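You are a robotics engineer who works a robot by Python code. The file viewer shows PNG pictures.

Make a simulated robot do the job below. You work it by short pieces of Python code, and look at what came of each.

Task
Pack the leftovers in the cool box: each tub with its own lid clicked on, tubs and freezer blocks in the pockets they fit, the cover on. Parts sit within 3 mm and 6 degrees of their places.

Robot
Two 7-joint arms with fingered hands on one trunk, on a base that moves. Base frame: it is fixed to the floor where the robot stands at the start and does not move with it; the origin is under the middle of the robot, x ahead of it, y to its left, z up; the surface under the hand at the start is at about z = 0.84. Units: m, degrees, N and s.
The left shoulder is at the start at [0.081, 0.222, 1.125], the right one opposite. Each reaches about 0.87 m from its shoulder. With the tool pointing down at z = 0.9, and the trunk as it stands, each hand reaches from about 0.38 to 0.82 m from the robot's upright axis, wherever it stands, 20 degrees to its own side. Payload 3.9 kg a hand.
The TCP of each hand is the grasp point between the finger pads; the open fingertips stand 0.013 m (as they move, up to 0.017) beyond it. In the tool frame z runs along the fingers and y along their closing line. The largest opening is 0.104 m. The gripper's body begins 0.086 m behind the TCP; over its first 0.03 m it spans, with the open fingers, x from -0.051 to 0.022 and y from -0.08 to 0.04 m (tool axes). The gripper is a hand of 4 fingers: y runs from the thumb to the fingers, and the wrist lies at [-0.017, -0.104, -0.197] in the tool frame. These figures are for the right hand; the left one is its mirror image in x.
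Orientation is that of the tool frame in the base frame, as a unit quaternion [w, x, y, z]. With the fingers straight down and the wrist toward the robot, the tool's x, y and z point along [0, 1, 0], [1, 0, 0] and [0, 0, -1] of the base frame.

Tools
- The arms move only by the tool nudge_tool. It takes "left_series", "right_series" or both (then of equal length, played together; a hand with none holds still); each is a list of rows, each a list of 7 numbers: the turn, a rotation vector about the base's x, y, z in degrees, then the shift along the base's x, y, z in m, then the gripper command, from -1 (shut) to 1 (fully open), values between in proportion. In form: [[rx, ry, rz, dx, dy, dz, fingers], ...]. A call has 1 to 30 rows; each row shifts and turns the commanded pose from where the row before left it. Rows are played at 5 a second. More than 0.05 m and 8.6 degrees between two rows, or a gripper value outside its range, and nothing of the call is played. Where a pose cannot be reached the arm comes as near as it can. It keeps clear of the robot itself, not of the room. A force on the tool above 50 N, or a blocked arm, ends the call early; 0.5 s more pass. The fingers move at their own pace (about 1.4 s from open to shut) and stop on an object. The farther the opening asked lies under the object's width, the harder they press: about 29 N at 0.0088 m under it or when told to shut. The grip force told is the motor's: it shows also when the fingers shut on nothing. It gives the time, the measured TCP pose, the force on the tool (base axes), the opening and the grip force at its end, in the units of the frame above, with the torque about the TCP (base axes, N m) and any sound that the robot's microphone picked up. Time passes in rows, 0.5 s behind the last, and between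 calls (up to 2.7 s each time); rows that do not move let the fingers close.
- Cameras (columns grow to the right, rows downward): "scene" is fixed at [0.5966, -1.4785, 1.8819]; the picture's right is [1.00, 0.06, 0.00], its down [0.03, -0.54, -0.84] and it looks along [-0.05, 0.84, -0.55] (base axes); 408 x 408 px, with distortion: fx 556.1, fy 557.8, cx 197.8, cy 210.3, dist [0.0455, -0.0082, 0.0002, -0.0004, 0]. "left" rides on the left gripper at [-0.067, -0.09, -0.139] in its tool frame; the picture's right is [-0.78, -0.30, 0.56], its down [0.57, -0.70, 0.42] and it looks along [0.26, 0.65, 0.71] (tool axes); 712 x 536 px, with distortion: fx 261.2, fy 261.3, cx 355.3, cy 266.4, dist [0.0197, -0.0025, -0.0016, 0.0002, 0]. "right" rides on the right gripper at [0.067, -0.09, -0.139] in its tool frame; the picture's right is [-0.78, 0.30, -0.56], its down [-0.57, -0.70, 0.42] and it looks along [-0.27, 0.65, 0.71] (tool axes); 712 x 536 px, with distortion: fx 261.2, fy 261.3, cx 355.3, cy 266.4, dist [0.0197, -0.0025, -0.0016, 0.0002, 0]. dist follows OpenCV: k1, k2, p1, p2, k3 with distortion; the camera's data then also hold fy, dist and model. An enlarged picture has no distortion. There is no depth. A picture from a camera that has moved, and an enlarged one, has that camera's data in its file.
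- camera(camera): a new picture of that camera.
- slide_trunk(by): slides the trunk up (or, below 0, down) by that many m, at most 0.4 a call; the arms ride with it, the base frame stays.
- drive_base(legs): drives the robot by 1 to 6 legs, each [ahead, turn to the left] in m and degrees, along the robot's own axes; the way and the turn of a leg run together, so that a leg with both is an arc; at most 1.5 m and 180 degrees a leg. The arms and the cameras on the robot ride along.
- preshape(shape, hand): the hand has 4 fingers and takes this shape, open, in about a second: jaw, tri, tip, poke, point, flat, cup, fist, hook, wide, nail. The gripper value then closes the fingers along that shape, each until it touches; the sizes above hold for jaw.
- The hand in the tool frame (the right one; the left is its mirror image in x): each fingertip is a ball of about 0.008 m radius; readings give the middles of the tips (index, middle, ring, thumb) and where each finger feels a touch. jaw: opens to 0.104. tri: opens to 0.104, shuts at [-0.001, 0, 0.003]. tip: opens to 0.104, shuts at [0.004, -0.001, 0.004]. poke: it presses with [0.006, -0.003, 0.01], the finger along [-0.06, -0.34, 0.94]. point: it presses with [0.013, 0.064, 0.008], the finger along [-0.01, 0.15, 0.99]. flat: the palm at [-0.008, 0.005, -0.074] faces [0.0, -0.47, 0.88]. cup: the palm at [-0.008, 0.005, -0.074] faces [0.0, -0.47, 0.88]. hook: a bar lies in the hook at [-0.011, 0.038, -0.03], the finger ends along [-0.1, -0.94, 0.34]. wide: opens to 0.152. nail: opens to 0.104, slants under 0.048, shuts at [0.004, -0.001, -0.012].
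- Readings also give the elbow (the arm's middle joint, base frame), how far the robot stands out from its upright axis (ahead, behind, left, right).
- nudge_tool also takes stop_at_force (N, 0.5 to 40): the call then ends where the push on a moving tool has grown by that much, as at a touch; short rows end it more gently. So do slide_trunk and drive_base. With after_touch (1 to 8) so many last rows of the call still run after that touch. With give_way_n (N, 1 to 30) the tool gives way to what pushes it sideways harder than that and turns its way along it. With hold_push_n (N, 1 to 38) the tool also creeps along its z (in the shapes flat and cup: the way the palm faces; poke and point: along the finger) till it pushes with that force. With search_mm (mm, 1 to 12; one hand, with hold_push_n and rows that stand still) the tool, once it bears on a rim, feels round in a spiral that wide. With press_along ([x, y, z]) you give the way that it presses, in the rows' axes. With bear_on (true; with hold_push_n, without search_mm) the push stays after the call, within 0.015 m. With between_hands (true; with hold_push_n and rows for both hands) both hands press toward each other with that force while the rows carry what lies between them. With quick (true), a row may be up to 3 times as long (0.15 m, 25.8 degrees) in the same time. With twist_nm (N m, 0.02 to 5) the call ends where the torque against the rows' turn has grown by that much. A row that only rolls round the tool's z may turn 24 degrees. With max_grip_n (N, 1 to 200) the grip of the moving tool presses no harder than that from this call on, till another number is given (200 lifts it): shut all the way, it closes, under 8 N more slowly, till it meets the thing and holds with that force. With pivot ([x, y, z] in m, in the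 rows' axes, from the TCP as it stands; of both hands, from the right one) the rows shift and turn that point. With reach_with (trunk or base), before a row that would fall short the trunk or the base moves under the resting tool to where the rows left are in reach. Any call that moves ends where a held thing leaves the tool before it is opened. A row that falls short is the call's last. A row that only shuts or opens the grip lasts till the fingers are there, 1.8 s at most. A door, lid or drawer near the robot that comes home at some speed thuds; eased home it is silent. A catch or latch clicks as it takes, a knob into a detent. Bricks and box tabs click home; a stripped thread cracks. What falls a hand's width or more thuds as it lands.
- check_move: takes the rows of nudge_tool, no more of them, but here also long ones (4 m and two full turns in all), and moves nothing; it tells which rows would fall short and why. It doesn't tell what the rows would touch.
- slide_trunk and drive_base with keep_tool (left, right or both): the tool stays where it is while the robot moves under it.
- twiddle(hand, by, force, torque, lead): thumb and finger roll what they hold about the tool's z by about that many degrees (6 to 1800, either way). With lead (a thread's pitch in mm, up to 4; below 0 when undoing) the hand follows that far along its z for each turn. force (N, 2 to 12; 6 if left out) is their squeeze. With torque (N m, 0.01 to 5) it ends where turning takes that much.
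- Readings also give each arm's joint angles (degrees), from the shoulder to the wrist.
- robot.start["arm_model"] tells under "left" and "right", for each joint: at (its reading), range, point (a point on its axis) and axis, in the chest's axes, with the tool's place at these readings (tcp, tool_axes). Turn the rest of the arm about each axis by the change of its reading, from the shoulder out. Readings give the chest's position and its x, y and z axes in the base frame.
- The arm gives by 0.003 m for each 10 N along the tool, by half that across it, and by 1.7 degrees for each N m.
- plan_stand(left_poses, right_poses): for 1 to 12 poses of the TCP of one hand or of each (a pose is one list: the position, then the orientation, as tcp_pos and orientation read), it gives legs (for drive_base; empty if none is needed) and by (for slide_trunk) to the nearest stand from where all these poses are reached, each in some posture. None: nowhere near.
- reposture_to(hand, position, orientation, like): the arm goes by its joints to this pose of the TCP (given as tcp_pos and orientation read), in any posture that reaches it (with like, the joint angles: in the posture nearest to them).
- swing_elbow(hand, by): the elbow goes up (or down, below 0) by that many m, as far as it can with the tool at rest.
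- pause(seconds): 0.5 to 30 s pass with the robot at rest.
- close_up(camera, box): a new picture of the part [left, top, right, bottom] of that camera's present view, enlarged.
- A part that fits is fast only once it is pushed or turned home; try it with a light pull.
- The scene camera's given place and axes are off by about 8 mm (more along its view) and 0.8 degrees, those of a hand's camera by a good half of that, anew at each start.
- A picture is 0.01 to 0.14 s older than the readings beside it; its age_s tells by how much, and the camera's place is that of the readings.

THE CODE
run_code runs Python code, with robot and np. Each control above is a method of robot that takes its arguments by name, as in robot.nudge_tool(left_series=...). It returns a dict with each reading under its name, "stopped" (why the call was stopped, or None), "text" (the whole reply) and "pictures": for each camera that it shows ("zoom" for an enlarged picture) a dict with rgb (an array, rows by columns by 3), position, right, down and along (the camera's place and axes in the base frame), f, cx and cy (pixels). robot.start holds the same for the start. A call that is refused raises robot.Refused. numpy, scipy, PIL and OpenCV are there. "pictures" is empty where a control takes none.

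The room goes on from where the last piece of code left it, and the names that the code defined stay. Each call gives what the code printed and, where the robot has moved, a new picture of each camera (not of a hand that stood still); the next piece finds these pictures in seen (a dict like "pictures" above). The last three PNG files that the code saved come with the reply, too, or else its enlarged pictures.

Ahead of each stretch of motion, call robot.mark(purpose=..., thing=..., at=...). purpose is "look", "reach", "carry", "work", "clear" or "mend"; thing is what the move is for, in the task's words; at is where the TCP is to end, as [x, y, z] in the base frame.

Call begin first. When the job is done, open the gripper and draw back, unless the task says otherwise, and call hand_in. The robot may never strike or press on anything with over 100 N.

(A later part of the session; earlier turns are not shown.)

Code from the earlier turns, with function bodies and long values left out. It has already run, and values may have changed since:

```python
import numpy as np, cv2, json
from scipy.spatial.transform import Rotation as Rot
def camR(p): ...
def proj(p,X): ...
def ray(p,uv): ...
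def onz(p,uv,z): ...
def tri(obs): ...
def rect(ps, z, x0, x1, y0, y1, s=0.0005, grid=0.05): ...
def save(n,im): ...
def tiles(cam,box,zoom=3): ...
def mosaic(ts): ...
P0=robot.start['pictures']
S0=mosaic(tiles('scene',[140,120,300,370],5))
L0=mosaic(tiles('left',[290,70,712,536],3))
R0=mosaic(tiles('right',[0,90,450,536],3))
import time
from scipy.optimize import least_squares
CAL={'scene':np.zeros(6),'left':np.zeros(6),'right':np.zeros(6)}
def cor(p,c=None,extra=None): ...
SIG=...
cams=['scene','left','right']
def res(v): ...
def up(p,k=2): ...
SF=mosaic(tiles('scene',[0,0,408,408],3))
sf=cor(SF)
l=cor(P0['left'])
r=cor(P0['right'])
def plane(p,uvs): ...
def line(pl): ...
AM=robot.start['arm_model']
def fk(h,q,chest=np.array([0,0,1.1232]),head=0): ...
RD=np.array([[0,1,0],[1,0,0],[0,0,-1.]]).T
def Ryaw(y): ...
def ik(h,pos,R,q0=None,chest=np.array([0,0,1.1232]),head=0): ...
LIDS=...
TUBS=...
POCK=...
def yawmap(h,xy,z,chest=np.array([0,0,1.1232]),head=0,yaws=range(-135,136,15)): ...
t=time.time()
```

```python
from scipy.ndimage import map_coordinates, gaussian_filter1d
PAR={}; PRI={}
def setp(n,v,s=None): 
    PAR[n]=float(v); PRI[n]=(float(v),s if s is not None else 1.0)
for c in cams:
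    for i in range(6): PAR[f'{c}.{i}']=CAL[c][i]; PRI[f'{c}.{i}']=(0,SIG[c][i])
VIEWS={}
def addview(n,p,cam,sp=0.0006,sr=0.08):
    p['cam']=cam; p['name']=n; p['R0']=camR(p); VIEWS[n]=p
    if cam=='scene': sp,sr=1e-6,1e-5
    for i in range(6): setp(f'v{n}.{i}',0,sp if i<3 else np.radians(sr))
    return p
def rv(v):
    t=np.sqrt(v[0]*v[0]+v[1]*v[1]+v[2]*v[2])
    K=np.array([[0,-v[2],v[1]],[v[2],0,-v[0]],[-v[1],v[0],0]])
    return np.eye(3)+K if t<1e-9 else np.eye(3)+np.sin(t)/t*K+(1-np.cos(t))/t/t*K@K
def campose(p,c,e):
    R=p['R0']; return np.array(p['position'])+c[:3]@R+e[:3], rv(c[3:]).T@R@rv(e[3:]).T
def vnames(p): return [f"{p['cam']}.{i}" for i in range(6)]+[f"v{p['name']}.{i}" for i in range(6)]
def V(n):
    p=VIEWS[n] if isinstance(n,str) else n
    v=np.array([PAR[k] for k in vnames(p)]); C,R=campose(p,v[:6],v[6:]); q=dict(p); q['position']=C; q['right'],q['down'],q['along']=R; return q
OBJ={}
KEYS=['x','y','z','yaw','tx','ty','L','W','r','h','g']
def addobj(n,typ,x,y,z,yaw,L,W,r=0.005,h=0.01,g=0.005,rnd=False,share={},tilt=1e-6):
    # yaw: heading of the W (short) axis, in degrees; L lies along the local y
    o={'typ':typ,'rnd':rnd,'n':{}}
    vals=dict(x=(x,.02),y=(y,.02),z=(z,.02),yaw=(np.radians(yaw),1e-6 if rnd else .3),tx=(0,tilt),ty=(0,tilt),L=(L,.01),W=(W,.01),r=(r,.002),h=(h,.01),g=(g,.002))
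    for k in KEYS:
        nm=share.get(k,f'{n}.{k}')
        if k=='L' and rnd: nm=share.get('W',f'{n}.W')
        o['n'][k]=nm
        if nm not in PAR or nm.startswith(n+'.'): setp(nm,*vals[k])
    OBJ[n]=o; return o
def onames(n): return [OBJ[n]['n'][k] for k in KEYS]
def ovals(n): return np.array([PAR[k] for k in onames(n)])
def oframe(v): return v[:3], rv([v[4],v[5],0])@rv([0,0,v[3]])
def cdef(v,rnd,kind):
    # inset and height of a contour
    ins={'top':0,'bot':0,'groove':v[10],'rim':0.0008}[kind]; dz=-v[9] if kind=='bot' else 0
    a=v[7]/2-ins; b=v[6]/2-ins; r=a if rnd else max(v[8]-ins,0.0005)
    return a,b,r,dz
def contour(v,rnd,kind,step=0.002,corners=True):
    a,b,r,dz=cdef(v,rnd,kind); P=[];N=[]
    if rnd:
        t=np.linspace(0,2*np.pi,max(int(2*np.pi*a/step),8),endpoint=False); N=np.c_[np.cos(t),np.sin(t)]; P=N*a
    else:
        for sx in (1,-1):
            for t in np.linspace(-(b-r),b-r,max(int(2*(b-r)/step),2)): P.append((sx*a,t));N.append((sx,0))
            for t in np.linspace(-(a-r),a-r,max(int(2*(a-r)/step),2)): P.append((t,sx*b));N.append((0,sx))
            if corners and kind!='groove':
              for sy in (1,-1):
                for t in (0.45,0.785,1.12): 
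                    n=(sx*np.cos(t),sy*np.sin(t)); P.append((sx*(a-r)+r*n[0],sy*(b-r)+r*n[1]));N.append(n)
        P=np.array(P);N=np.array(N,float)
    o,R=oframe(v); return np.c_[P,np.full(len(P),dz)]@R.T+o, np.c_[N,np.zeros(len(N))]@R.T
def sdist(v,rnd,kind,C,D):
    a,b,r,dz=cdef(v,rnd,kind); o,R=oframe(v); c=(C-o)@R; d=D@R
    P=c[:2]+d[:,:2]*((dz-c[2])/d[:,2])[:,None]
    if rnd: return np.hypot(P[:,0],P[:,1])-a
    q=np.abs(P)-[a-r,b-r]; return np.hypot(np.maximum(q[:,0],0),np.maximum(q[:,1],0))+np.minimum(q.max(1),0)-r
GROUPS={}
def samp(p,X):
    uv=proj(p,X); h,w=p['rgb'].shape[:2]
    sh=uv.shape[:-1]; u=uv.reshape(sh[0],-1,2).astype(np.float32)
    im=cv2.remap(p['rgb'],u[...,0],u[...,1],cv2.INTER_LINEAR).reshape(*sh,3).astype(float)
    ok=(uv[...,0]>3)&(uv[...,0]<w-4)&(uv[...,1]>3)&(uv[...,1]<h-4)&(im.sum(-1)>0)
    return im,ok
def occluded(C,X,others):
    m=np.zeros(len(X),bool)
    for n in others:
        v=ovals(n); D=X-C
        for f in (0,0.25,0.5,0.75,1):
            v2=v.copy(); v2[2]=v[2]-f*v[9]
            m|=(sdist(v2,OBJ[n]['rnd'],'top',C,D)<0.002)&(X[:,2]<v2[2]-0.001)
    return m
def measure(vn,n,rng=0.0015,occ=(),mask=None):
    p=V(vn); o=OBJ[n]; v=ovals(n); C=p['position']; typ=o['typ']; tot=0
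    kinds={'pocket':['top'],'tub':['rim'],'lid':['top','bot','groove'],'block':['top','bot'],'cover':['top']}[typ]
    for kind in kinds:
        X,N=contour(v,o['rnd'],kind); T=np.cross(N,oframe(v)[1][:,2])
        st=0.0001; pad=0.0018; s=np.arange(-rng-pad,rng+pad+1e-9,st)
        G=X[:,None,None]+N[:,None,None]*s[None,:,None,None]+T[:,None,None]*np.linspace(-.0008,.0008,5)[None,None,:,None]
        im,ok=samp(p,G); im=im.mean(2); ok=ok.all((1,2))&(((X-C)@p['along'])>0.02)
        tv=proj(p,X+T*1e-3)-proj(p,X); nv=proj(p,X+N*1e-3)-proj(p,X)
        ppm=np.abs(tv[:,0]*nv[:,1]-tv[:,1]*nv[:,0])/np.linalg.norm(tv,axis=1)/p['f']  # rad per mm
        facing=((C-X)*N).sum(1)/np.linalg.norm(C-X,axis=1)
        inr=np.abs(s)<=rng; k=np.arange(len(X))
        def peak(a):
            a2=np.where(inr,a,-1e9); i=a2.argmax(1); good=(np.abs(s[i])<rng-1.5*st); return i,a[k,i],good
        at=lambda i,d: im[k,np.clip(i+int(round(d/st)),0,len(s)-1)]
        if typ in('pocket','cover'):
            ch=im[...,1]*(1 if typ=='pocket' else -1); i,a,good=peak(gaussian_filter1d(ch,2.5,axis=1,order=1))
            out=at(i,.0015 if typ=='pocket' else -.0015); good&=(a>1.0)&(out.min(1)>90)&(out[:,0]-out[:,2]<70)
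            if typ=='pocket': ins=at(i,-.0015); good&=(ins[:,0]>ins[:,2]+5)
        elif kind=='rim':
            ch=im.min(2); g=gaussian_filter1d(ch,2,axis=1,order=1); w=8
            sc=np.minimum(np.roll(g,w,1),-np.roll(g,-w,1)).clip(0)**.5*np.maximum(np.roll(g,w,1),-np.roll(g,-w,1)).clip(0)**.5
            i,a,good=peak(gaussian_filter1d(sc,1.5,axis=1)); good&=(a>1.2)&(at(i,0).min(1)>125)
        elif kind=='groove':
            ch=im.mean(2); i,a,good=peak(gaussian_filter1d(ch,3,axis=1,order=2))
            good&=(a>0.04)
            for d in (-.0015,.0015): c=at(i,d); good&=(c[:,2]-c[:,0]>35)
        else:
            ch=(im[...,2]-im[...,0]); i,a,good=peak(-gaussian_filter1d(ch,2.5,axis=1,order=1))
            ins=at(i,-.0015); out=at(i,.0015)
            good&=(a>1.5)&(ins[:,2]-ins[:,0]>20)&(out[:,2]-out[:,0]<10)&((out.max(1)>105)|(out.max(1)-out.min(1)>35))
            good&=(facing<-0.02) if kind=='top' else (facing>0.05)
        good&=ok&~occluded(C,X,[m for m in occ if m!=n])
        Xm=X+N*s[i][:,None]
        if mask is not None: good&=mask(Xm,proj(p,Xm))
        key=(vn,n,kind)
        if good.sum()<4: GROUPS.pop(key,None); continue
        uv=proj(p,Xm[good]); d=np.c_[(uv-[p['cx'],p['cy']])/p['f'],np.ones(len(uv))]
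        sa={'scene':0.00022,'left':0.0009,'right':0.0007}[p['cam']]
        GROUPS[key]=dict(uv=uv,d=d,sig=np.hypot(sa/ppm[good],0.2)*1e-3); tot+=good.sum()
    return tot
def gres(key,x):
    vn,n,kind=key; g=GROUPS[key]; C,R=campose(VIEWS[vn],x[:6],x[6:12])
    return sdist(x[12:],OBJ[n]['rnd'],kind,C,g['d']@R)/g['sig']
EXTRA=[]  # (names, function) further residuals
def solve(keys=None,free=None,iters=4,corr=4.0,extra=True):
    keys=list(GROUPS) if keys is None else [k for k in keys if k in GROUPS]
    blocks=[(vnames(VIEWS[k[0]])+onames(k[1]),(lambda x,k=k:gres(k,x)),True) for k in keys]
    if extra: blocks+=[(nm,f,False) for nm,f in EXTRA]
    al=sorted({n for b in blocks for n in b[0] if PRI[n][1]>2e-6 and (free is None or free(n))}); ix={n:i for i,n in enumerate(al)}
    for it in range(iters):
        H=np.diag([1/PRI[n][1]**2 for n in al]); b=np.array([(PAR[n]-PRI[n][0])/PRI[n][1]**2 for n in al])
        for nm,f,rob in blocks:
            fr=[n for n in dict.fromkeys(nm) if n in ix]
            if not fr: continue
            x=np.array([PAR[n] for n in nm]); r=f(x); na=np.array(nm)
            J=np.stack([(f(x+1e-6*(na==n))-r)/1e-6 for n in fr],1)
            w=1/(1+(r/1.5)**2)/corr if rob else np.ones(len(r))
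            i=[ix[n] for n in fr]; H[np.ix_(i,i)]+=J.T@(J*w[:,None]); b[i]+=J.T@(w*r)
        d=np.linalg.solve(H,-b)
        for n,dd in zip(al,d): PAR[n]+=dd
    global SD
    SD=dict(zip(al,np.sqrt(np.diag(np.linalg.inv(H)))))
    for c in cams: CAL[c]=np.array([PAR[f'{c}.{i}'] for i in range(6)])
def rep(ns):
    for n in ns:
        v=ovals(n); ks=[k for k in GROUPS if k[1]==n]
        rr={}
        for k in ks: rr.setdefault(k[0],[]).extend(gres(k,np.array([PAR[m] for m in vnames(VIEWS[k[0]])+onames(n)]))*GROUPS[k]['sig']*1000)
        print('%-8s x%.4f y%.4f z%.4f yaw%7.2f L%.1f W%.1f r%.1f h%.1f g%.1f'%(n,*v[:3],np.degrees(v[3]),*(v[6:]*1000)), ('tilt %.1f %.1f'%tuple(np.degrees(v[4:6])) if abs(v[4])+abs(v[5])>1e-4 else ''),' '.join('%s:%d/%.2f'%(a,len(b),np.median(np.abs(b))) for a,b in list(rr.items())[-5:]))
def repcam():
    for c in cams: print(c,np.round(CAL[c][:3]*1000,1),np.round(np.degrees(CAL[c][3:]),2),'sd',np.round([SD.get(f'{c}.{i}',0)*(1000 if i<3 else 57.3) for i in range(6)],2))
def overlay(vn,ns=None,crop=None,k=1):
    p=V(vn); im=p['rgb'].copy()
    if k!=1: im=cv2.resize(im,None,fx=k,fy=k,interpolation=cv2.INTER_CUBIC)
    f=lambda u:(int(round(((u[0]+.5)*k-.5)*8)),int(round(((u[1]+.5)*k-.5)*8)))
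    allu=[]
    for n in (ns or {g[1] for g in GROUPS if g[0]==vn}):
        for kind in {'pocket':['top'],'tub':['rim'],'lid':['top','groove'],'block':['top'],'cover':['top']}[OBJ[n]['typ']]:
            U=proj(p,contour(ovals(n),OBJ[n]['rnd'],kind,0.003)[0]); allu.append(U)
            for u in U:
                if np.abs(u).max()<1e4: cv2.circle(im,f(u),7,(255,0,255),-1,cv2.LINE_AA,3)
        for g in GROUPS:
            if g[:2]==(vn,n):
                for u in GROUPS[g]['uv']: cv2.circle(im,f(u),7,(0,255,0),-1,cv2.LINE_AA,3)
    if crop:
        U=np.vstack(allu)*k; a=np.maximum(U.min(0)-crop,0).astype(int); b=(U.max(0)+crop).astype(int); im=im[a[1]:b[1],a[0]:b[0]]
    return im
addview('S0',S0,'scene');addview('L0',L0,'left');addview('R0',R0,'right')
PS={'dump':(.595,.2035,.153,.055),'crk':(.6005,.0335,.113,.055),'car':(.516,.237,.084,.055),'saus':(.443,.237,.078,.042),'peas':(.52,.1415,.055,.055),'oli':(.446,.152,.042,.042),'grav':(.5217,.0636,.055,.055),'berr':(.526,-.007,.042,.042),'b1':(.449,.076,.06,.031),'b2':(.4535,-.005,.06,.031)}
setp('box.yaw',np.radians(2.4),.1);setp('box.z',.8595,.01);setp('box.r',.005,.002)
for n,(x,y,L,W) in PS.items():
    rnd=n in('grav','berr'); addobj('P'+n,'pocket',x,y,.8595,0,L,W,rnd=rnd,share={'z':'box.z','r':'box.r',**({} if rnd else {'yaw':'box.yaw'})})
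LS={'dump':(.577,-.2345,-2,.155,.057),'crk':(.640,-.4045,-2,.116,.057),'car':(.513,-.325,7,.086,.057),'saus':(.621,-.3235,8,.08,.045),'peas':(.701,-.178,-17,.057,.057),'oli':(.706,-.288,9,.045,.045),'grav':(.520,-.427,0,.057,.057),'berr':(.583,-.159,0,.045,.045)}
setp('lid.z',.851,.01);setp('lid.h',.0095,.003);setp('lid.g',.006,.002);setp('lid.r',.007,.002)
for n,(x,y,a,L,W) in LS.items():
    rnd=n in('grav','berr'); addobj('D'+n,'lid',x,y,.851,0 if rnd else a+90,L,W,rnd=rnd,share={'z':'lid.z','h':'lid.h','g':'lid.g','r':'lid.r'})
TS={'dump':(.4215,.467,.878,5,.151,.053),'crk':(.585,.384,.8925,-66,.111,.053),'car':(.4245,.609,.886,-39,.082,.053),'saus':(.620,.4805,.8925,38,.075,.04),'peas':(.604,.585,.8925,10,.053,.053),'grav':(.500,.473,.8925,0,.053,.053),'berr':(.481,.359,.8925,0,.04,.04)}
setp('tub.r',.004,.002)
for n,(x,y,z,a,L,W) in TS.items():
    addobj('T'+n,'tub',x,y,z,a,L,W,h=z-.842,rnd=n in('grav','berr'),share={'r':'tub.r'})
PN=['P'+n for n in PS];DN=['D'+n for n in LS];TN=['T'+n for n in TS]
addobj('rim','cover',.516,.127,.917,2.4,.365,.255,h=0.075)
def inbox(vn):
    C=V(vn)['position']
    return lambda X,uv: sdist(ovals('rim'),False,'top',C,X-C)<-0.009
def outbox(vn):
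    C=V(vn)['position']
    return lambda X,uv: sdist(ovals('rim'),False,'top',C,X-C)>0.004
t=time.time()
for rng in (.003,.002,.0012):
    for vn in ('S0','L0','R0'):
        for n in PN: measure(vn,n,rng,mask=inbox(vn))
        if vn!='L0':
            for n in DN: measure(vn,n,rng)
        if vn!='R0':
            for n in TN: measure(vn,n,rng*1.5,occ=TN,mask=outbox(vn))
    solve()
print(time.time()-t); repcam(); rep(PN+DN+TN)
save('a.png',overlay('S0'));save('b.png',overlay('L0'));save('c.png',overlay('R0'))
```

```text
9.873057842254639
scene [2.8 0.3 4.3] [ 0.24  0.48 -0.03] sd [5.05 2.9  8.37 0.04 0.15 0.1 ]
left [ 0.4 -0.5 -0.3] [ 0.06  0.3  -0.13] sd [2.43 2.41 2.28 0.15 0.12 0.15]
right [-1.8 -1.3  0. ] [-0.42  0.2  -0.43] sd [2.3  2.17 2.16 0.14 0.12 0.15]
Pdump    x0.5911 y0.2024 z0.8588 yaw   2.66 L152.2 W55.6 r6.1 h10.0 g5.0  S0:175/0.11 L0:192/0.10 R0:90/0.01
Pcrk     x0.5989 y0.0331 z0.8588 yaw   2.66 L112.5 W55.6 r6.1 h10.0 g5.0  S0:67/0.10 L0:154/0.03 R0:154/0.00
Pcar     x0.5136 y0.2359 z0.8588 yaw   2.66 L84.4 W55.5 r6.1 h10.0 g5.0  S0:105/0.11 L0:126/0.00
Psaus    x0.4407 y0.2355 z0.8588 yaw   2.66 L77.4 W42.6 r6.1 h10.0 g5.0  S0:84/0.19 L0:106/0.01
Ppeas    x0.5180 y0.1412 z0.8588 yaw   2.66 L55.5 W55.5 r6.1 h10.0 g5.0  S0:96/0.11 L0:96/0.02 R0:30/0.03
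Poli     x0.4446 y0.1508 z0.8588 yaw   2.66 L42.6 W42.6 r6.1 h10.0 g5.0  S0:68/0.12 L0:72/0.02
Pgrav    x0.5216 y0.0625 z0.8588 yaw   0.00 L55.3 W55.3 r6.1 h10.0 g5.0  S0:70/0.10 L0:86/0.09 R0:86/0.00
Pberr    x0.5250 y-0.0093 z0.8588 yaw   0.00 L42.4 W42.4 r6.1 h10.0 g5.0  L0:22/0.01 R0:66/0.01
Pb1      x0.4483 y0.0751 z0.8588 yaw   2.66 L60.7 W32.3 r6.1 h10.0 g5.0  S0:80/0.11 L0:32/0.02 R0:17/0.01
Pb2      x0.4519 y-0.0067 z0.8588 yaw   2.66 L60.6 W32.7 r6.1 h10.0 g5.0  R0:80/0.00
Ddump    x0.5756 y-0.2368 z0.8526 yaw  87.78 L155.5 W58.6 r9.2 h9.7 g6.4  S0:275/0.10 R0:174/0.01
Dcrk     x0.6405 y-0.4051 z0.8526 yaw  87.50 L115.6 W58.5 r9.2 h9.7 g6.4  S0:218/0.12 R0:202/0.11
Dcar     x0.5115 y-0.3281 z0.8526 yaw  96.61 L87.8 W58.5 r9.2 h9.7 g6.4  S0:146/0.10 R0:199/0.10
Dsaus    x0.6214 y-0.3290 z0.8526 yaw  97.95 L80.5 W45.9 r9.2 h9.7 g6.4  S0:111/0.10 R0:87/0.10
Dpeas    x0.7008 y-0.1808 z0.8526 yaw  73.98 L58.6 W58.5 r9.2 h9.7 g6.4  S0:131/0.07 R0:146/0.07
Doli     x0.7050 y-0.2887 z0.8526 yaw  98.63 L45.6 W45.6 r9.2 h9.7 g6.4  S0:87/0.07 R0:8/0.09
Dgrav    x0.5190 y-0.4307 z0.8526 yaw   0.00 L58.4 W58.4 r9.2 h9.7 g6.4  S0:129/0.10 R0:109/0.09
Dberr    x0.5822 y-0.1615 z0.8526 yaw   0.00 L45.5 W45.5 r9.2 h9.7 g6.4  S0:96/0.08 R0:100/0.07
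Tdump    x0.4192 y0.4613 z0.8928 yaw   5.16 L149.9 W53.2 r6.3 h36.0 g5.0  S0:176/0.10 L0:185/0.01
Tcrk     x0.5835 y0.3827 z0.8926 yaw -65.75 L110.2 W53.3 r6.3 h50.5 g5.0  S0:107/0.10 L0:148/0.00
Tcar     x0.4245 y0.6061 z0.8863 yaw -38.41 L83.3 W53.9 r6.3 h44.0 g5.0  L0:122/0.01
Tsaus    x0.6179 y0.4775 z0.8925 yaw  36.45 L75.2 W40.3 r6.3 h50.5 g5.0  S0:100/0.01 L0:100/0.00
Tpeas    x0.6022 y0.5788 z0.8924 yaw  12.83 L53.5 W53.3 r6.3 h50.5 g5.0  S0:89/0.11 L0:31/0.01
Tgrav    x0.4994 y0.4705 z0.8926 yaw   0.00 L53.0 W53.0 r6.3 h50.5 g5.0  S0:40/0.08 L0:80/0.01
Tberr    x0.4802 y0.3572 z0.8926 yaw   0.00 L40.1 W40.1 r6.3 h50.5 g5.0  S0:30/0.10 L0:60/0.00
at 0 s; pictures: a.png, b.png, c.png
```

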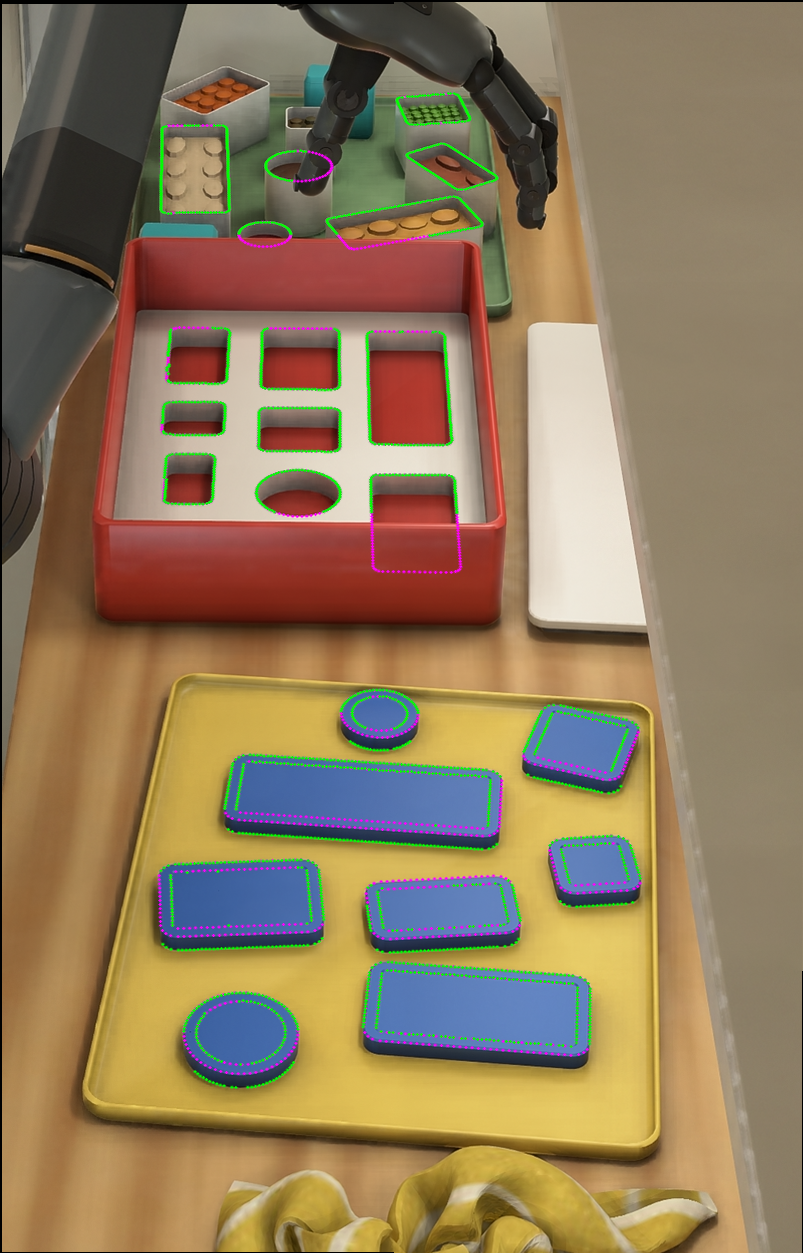

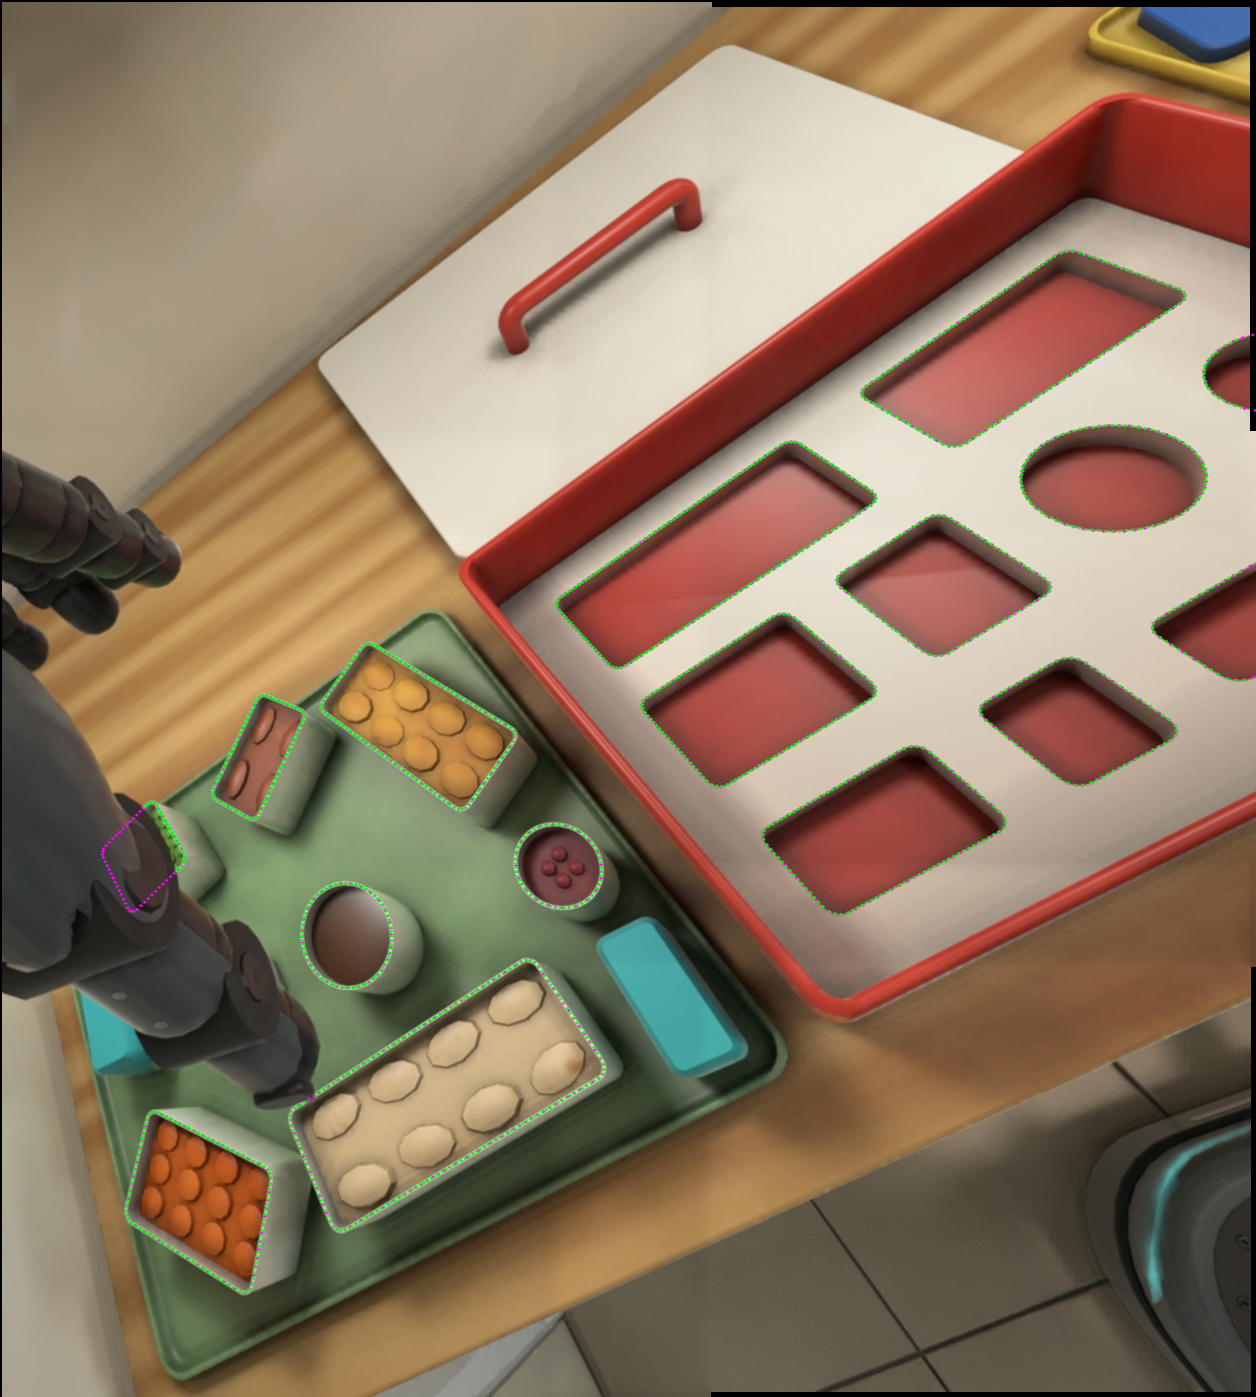

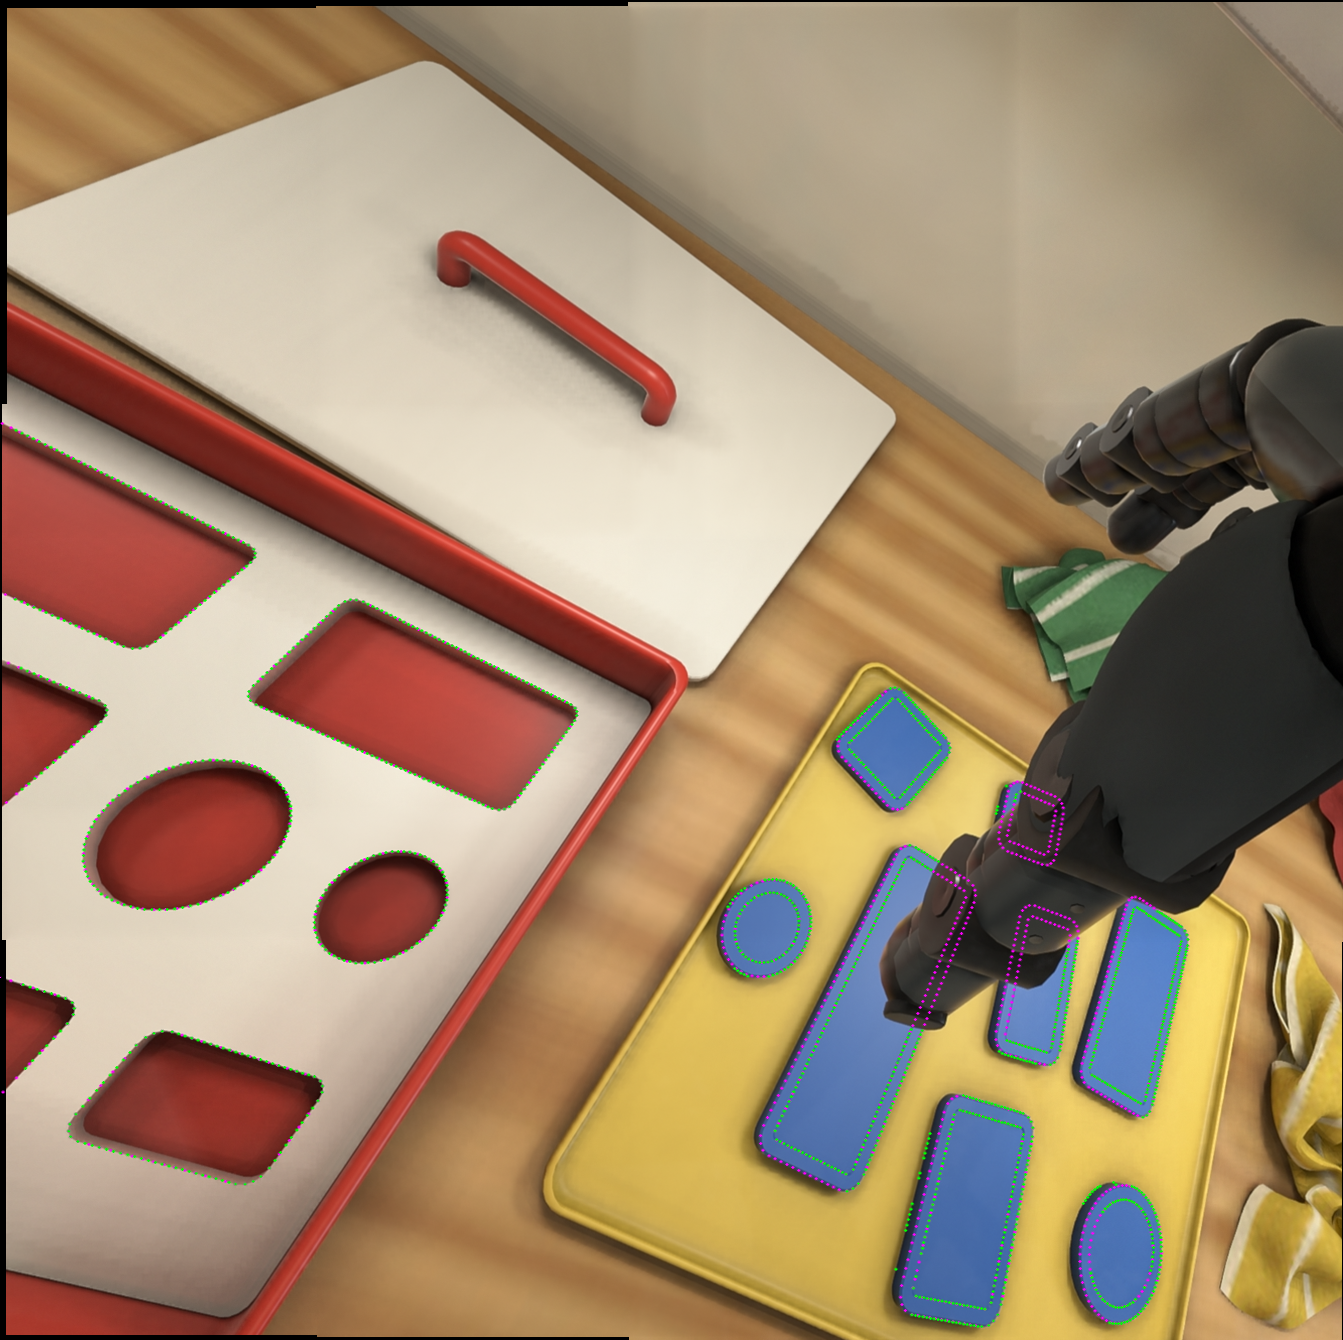

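```python
import inspect
for f in ('mark','nudge_tool','check_move','preshape'):
    try: print(f,inspect.signature(getattr(robot,f)),getattr(robot,f).__doc__)
    except Exception as e: print(f,e)
from scipy.spatial.transform import Slerp
def q2R(q): return Rot.from_quat([q[1],q[2],q[3],q[0]]).as_matrix()
def ypr(R):
    e=Rot.from_matrix(R@RD.T).as_euler('xyz',degrees=True); return np.round([e[2],e[0],e[1]],2)
CMD={h:dict(p=np.array(robot.start[h+'_tcp_pos']),R=RD.copy(),g=1.0) for h in ('left','right')}
LAST=robot.start; LOG=[]
def G(w): return float(np.clip(w/0.104*2-1,-1,1))
def rows_from(h,poses,start=None):
    c=start or CMD[h]; p,R=c['p'],c['R']; rows=[]
    for P,Rn,g in poses:
        rows.append([*np.degrees(Rot.from_matrix(Rn@R.T).as_rotvec()),*(np.asarray(P)-p),g]); p,R=np.asarray(P),Rn
    return [[float(x) for x in r] for r in rows]
def smooth(t): t=np.clip(t,0,1); return t*t*(3-2*t)
def path(h,way,R1=None,g1=None,rot=(0,1),gw=(0,1),v=0.04,acc=0.012,rad=0.04,start=None,w=7.5,v0=0,v1=0):
    # rounded polyline through the way points; turn and fingers change over a share of its length
    c=start or CMD[h]; P=[c['p']]+[np.array(x,float) for x in way]; R0=c['R']; R1=R0 if R1 is None else R1; g0=c['g']; g1=g0 if g1 is None else g1
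    rads=list(rad) if hasattr(rad,'__len__') else [rad]*len(P)
    pts=[P[0]]
    for i in range(1,len(P)-1):
        a,b=P[i-1]-P[i],P[i+1]-P[i]; la,lb=np.linalg.norm(a),np.linalg.norm(b)
        A=P[i]+a/la*min(rads[i-1],la*(0.9 if i==1 else 0.5)); B=P[i]+b/lb*min(rads[i-1],lb*(0.9 if i==len(P)-2 else 0.5))
        for t in np.linspace(0,1,15): pts.append((1-t)**2*A+2*t*(1-t)*P[i]+t*t*B)
    pts.append(P[-1]); pts=np.array(pts); S=np.r_[0,np.cumsum(np.linalg.norm(np.diff(pts,axis=0),axis=1)+1e-9)]; L=S[-1]
    s=np.linspace(0,L,600); X=np.stack([np.interp(s,S,pts[:,i]) for i in range(3)],1); ds=s[1]
    rvec=Rot.from_matrix(R1@R0.T).as_rotvec(); ang=np.degrees(np.linalg.norm(rvec))
    u=np.clip((s/L-rot[0])/(rot[1]-rot[0]),0,1); fr=0.5*u+0.5*smooth(u)
    vm=np.minimum(v,w/np.maximum(np.abs(np.gradient(fr,s))*ang,1e-9))
    kap=np.linalg.norm(np.gradient(np.gradient(X,ds,axis=0),ds,axis=0),axis=1); kap=gaussian_filter1d(kap,6)
    vm=np.minimum(vm,np.maximum(np.sqrt(acc*1.2/np.maximum(kap,1e-6)),0.012))
    vm[0]=min(vm[0],max(v0,1e-3)); vm[-1]=min(vm[-1],max(v1,1e-3))
    for i in range(1,len(s)): vm[i]=min(vm[i],np.sqrt(vm[i-1]**2+2*acc*ds))
    for i in range(len(s)-2,-1,-1): vm[i]=min(vm[i],np.sqrt(vm[i+1]**2+2*acc*ds))
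    T=np.r_[0,np.cumsum(2*ds/(vm[1:]+vm[:-1]))]; n=int(np.ceil(T[-1])); si=np.interp(np.linspace(0,T[-1],n+1)[1:],T,s); out=[]
    for x in si:
        f=np.interp(x,s,fr); gg=g0+(g1-g0)*float(np.clip((x/L-gw[0])/(gw[1]-gw[0]),0,1))
        out.append((np.array([np.interp(x,s,X[:,i]) for i in range(3)]),Rot.from_rotvec(rvec*f).as_matrix()@R0,gg))
    return out
def endof(poses): return dict(p=poses[-1][0],R=poses[-1][1],g=poses[-1][2])
def status(h,r):
    p=np.array(r[h+'_tcp_pos']); R=q2R(r[h+'_orientation'])
    print(h,'t',r['time'],'stop',r['stopped'],'| pos',p,'ypr',ypr(R),'| read-cmd mm',np.round((p-CMD[h]['p'])*1000,1),'deg',np.round(np.degrees(Rot.from_matrix(R@CMD[h]['R'].T).as_rotvec()),2))
    print('   F',r[h+'_force'],'T',r[h+'_wrist_torque'],'open',r[h+'_opening'],'grip',r[h+'_finger_force'],'q',r[h+'_joint angles'],'elbow',r[h+'_elbow'],'chest',r['chest position'])
    print('   tips',r[h+'_fingertips'],{k:v for k,v in r.items() if k not in robot.start and k!='pictures'})
def run(h,poses,**kw):
    global LAST
    assert len(poses)<=30,len(poses)
    r=robot.nudge_tool(**{h+'_series':rows_from(h,poses)},**kw); LAST=r; CMD[h]=endof(poses)
    LOG.append((h,dict(CMD[h]),{k:v for k,v in r.items() if k!='pictures'})); status(h,r)
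    if r['stopped']:
        print('TEXT',r['text'].split('\n')[0:3]); CMD[h]['p']=np.array(r[h+'_tcp_pos'])
    return r
def check(h,poses):
    r=robot.check_move(**{h+'_series':rows_from(h,poses)}); print(len(poses),'rows:',r['text']); return r
vs=ovals('Tsaus'); pl=path('left',[(vs[0]-0.01,vs[1],0.985),(vs[0],vs[1],0.945)],Ryaw(np.degrees(vs[3])),G(0.056)); check('left',pl)
vd=ovals('Dsaus'); pr=path('right',[(0.57,-0.22,0.99),(vd[0],vd[1],0.91)],Ryaw(np.degrees(vd[3])-180),G(0.056),rot=(0.25,0.97),rad=0.1); check('right',pr)
for p,R,g in pr: print(p.round(3),ypr(R)[0],'wrist',(p+R@[-0.017,-0.104,-0.197]).round(3),'cam',(p+R@[0.067,-0.09,-0.139]).round(3))
```

```text
mark (**given) None
nudge_tool (**given) None
check_move (**given) None
preshape (**given) None
11 rows: every row is in reach
left fingertips at the last pose, as now bent (base frame): [[0.673, 0.503, 0.943], [0.66, 0.522, 0.942], [0.645, 0.542, 0.946], [0.57, 0.442, 0.945]]
17 rows: every row is in reach
right fingertips at the last pose, as now bent (base frame): [[0.641, -0.387, 0.907], [0.619, -0.391, 0.906], [0.595, -0.394, 0.91], [0.613, -0.271, 0.909]]
[ 0.594 -0.118  1.175] 0.0 wrist [ 0.49  -0.135  1.372] cam [ 0.504 -0.051  1.314]
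[ 0.592 -0.127  1.16 ] 0.0 wrist [ 0.488 -0.144  1.357] cam [ 0.502 -0.06   1.299]
[ 0.589 -0.141  1.134] 0.0 wrist [ 0.485 -0.158  1.331] cam [ 0.499 -0.074  1.273]
[ 0.584 -0.159  1.101] -0.38 wrist [ 0.48  -0.175  1.298] cam [ 0.495 -0.091  1.24 ]
[ 0.581 -0.174  1.073] -7.45 wrist [ 0.476 -0.178  1.27 ] cam [ 0.5   -0.096  1.212]
[ 0.579 -0.187  1.053] -14.71 wrist [ 0.474 -0.177  1.25 ] cam [ 0.509 -0.099  1.192]
[ 0.579 -0.198  1.035] -21.98 wrist [ 0.476 -0.175  1.232] cam [ 0.52  -0.102  1.174]
[ 0.579 -0.209  1.02 ] -29.25 wrist [ 0.48  -0.173  1.217] cam [ 0.533 -0.107  1.159]
[ 0.581 -0.221  1.005] -36.52 wrist [ 0.487 -0.173  1.202] cam [ 0.548 -0.114  1.144]
[ 0.583 -0.233  0.991] -43.79 wrist [ 0.496 -0.173  1.188] cam [ 0.564 -0.122  1.13 ]
[ 0.586 -0.245  0.978] -51.06 wrist [ 0.508 -0.175  1.175] cam [ 0.582 -0.133  1.117]
[ 0.59  -0.259  0.965] -58.33 wrist [ 0.521 -0.179  1.162] cam [ 0.6   -0.147  1.104]
[ 0.596 -0.273  0.952] -65.6 wrist [ 0.537 -0.186  1.149] cam [ 0.62  -0.164  1.091]
[ 0.603 -0.29   0.938] -72.87 wrist [ 0.556 -0.196  1.135] cam [ 0.641 -0.185  1.077]
[ 0.613 -0.311  0.924] -79.52 wrist [ 0.577 -0.211  1.121] cam [ 0.662 -0.21   1.063]
[ 0.619 -0.324  0.914] -82.05 wrist [ 0.588 -0.223  1.111] cam [ 0.673 -0.226  1.053]
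[ 0.621 -0.329  0.91 ] -82.05 wrist [ 0.59  -0.228  1.107] cam [ 0.675 -0.231  1.049]
at 0 s; pictures: scene
```

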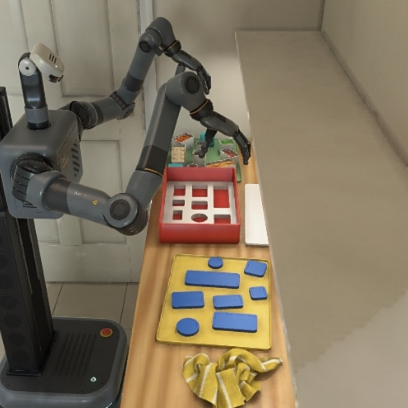

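```python
def fkj(h,q):
    m=AM[h]; R=np.eye(3); t=np.zeros(3); A=[];Pt=[]
    for i in range(7):
        a=m['_a'][i]; p=m['_p'][i]; A.append(R@a); Pt.append(R@p+t)
        Ri=rv(a*np.radians(q[i]-m['at'][i])); t=R@(p-Ri@p)+t; R=R@Ri
    return R@m['_t']+t,R@m['_R'],np.array(A),np.array(Pt)
for h in ('left','right'):
    m=AM[h]; m['_a']=np.array(m['axis'])/np.linalg.norm(m['axis'],axis=1)[:,None]; m['_p']=np.array(m['point']); m['_t']=np.array(m['tcp']); m['_R']=np.array(m['tool_axes']).T
def logR(R):
    v=np.array([R[2,1]-R[1,2],R[0,2]-R[2,0],R[1,0]-R[0,1]])/2; s=np.linalg.norm(v); return v if s<1e-9 else v/s*np.arctan2(s,(np.trace(R)-1)/2)
def ik2(h,pos,R,q0,head=0,chest=np.array([0,0,1.1232]),n=40):
    H=rv([0,0,np.radians(head)]); pos=H.T@(np.array(pos)-chest); R=H.T@R; lo,hi=np.array(AM[h]['range']).T; q=np.array(q0,float)
    for it in range(n):
        p,Rq,A,Pt=fkj(h,q); e=np.r_[pos-p,0.3*logR(R@Rq.T)]
        if np.linalg.norm(e)<1e-4: break
        J=np.vstack([np.cross(A,p-Pt).T,0.3*A.T]); W=np.ones(7)
        for k in range(3):
            Jw=J*W; dq=np.degrees(W*(Jw.T@np.linalg.solve(Jw@Jw.T+1e-4*np.eye(6),e))); dq*=min(1,20/max(np.abs(dq).max(),1e-9))
            bad=((q<=lo+1e-6)&(dq<0))|((q>=hi-1e-6)&(dq>0))
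            if not bad.any(): break
            W[bad]=0
        q=np.clip(q+dq,lo,hi)
    return q,np.linalg.norm(e),Pt@H.T+chest
addobj('Toli','tub',.506,.556,.8926,0,.040,.040,h=.05,share={'r':'tub.r'}); TN.append('Toli')
PLAN1={'saus':(-82,36.5),'crk':(-92.5,-65.7),'dump':(-92.2,5.2),'car':(6.6,51.6),'peas':(-106,12.8),'oli':(-81.4,0),'grav':(-50,30),'berr':(-10,-30)}
t=time.time()
for head in (-30,-35,-40,-45,-50):
    H=rv([0,0,np.radians(head)]); sh=H@np.array([0.081,0.222,0])+[0,0,1.125]; s1='';s2=''
    for n,(a,b) in PLAN1.items():
        for nm,yy,z in (('D'+n,a,0.855),('T'+n,b,0.897)):
            p=np.r_[ovals(nm)[:2],z]; q,e,Pt=ik2('left',p,Ryaw(yy),AM['left']['at'],head); w=p+Ryaw(yy)@[0.017,-0.104,-0.197]
            s=' %s %.3f%s(e%.0f)'%(nm,np.linalg.norm(w-sh),'' if e<1e-3 else '!!',q[3])
            if nm[0]=='D': s1+=s
            else: s2+=s
    print(head,s1);print('   ',s2)
print(time.time()-t)
def P7(p,yaw):
    q=Rot.from_matrix(Ryaw(yaw)).as_quat(); return [float(x) for x in (*p,q[3],q[0],q[1],q[2])]
ps=[P7((*ovals('D'+n)[:2],0.855),PLAN1[n][0]) for n in ('saus','crk','car','peas','oli','grav')]+[P7((*ovals('T'+n)[:2],0.897),PLAN1[n][1]) for n in ('saus','crk','car','peas','berr','dump')]
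print(robot.plan_stand(left_poses=ps)['text'])
```

```text
-30  Dsaus 0.585(e71) Dcrk 0.665!!(e4) Ddump 0.509(e96) Dcar 0.531(e86) Dpeas 0.617(e57) Doli 0.627(e51) Dgrav 0.573(e73) Dberr 0.417(e115)
     Tsaus 0.442(e107) Tcrk 0.502(e97) Tdump 0.345(e135) Tcar 0.419(e116) Tpeas 0.527(e87) Toli 0.477(e104) Tgrav 0.358(e129) Tberr 0.350(e134)
-35  Dsaus 0.565(e79) Dcrk 0.645(e36) Ddump 0.490(e101) Dcar 0.511(e92) Dpeas 0.599(e65) Doli 0.608(e61) Dgrav 0.552(e80) Dberr 0.397(e119)
     Tsaus 0.443(e107) Tcrk 0.504(e97) Tdump 0.356(e134) Tcar 0.429(e114) Tpeas 0.533(e86) Toli 0.486(e103) Tgrav 0.364(e128) Tberr 0.355(e134)
-40  Dsaus 0.546(e85) Dcrk 0.625(e52) Ddump 0.471(e106) Dcar 0.490(e97) Dpeas 0.583(e72) Doli 0.590(e69) Dgrav 0.532(e86) Dberr 0.377(e123)
     Tsaus 0.447(e107) Tcrk 0.509(e96) Tdump 0.369(e132) Tcar 0.442(e112) Tpeas 0.541(e84) Toli 0.497(e100) Tgrav 0.373(e127) Tberr 0.363(e133)
-45  Dsaus 0.527(e90) Dcrk 0.606(e62) Ddump 0.454(e110) Dcar 0.470(e102) Dpeas 0.568(e77) Doli 0.572(e75) Dgrav 0.512(e92) Dberr 0.359(e126)
     Tsaus 0.453(e106) Tcrk 0.516(e95) Tdump 0.384(e129) Tcar 0.456(e109) Tpeas 0.552(e82) Toli 0.510(e97) Tgrav 0.383(e126) Tberr 0.374(e131)
-50  Dsaus 0.509(e95) Dcrk 0.588(e70) Ddump 0.438(e113) Dcar 0.450(e107) Dpeas 0.554(e81) Doli 0.556(e80) Dgrav 0.491(e97) Dberr 0.341(e129)
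     Tsaus 0.462(e105) Tcrk 0.525(e93) Tdump 0.400(e127) Tcar 0.472(e106) Tpeas 0.564(e79) Toli 0.525(e94) Tgrav 0.396(e124) Tberr 0.387(e129)
0.6118676662445068
legs: [[0.0, 63.4], [0.1677, 0.0], [0.0, -153.4]]
by: 0.0
at 0 s; pictures: scene
```

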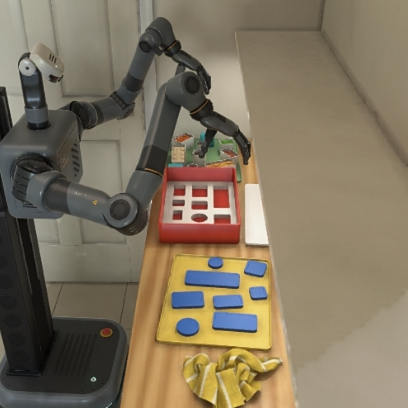

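```python
def check_head(head,seq,h='left'):
    H=rv([0,0,np.radians(-head)]); poses=[(H@np.array(p),H@Ryaw(y),0.0) for p,y in seq]
    r=robot.check_move(**{h+'_series':rows_from(h,poses)}); return r['text'].split('\nleft fingertips')[0]
for head in (-40,-45,-50,-55):
    print('=====',head)
    for n,(a,b) in PLAN1.items():
        d=ovals('D'+n)[:2]; t=ovals('T'+n)[:2]
        seq=[((0.58,0.0,0.98),-45),((*d,0.93),a),((*d,0.855),a),((*d,0.93),a),((0.6,0.1,0.97),(a+b)/2),((*t,0.96),b),((*t,0.895),b)]
        print(n,check_head(head,seq))
```

```text
===== -40
saus every row is in reach
crk every row is in reach
dump every row is in reach
car left hand would fall short: row 6, 7 (row 6: joint 2, 4 at its end (1 is at the shoulder); short by 0.538 m and 22.0 degrees; another posture of the arm reaches the last pose; with reach_with the robot looks for a place from which the rows are in reach)
peas every row is in reach
oli every row is in reach
grav every row is in reach
berr every row is in reach
===== -45
saus every row is in reach
crk every row is in reach
dump every row is in reach
car left hand would fall short: row 5, 6, 7 (row 5: joint 4 at its end (1 is at the shoulder); short by 0.137 m and 7.0 degrees; another posture of the arm reaches the last pose; with reach_with the robot looks for a place from which the rows are in reach)
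peas every row is in reach
oli every row is in reach
grav every row is in reach
berr every row is in reach
===== -50
saus every row is in reach
crk every row is in reach
dump every row is in reach
car left hand would fall short: row 5, 6, 7 (row 5: joint 1, 4 at its end (1 is at the shoulder); short by 0.085 m and 4.0 degrees; another posture of the arm reaches the last pose; with reach_with the robot looks for a place from which the rows are in reach)
peas every row is in reach
oli every row is in reach
grav left hand would fall short: row 5, 6 (row 5: joint 4, 6 at its end (1 is at the shoulder); short by 0.098 m and 8.0 degrees; another posture of the arm reaches the last pose; with reach_with the robot looks for a place from which the rows are in reach)
berr every row is in reach
===== -55
saus every row is in reach
crk every row is in reach
dump every row is in reach
car left hand would fall short: row 2, 5, 6, 7 (row 2: joint 4, 6 at its end (1 is at the shoulder); short by 0.326 m and 50.0 degrees; another posture of the arm reaches the last pose; with reach_with the robot looks for a place from which the rows are in reach)
peas every row is in reach
oli every row is in reach
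grav left hand would fall short: row 5, 6, 7 (row 5: joint 4, 6 at its end (1 is at the shoulder); short by 0.177 m and 13.0 degrees; another posture of the arm reaches the last pose; with reach_with the robot looks for a place from which the rows are in reach)
berr left hand would fall short: row 5 (row 5: joint 4, 6 at its end (1 is at the shoulder); short by 0.099 m and 3.0 degrees; another posture of the arm reaches the last pose; with reach_with the robot looks for a place from which the rows are in reach)
at 0 s; pictures: scene
```

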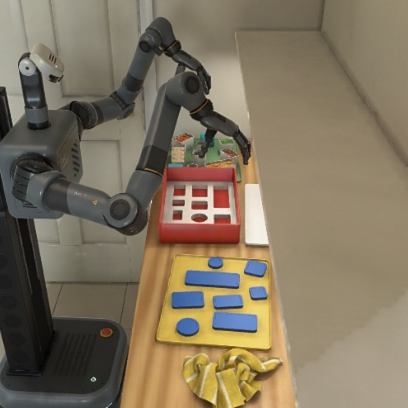

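```python
robot.mark(purpose='reach',thing='lid of the round gravy tub',at=[0.519,-0.431,0.857])
r=robot.preshape(shape='tri',hand='left'); status('left',r)
pl=path('left',[(0.55,0.24,1.01),(0.665,0.01,0.97)],Ryaw(-10),G(0.072),rad=0.15)
rc=check('left',pl)
if 'every row' in rc['text']: r=run('left',pl)
```

```text
left t 0.9 stop None | pos [0.4672 0.3858 1.1755] ypr [0. 0. 0.] | read-cmd mm [-0.1 -0.1  0. ] deg [0. 0. 0.]
   F [0.6, 0.6, 0.2] T [0.0, 0.01, -0.02] open 0.1039 grip 0.0 q [32.6, 69.5, 22.0, 120.5, 75.9, -115.0, 30.8] elbow [0.1938, 0.4842, 1.0765] chest [0.0009, -0.0002, 1.1232]
   tips [[-0.0123, 0.0591, 0.0036], [0.0112, 0.0599, 0.0042], [0.0301, -0.0079, -0.0488], [-0.0003, -0.06, 0.0014]] {}
16 rows: every row is in reach
left fingertips at the last pose, as now bent (base frame): [[0.721, -0.012, 0.968], [0.726, 0.011, 0.967], [0.663, 0.041, 1.02], [0.606, 0.021, 0.97]]
left t 4.6 stop None | pos [0.6648 0.0098 0.9704] ypr [-9.82 -0.1   0.24] | read-cmd mm [-0.2 -0.2  0.4] deg [-0.06  0.25  0.18]
   F [-1.1, -0.1, 0.0] T [0.03, 0.0, -0.02] open 0.0707 grip 0.0 q [64.9, 32.1, -49.6, 93.0, 42.0, -84.0, 52.4] elbow [0.3549, 0.2995, 1.0526] chest [0.0001, 0.0006, 1.1238]
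   tips [[-0.0107, 0.0427, 0.0039], [0.0108, 0.0441, 0.0037], [0.0303, -0.0067, -0.0538], [-0.0002, -0.0453, 0.0027]] {"left joints allow a turn about the tool's z of": [100.0, -70.0]}
at 5 s; pictures: scene, left
```

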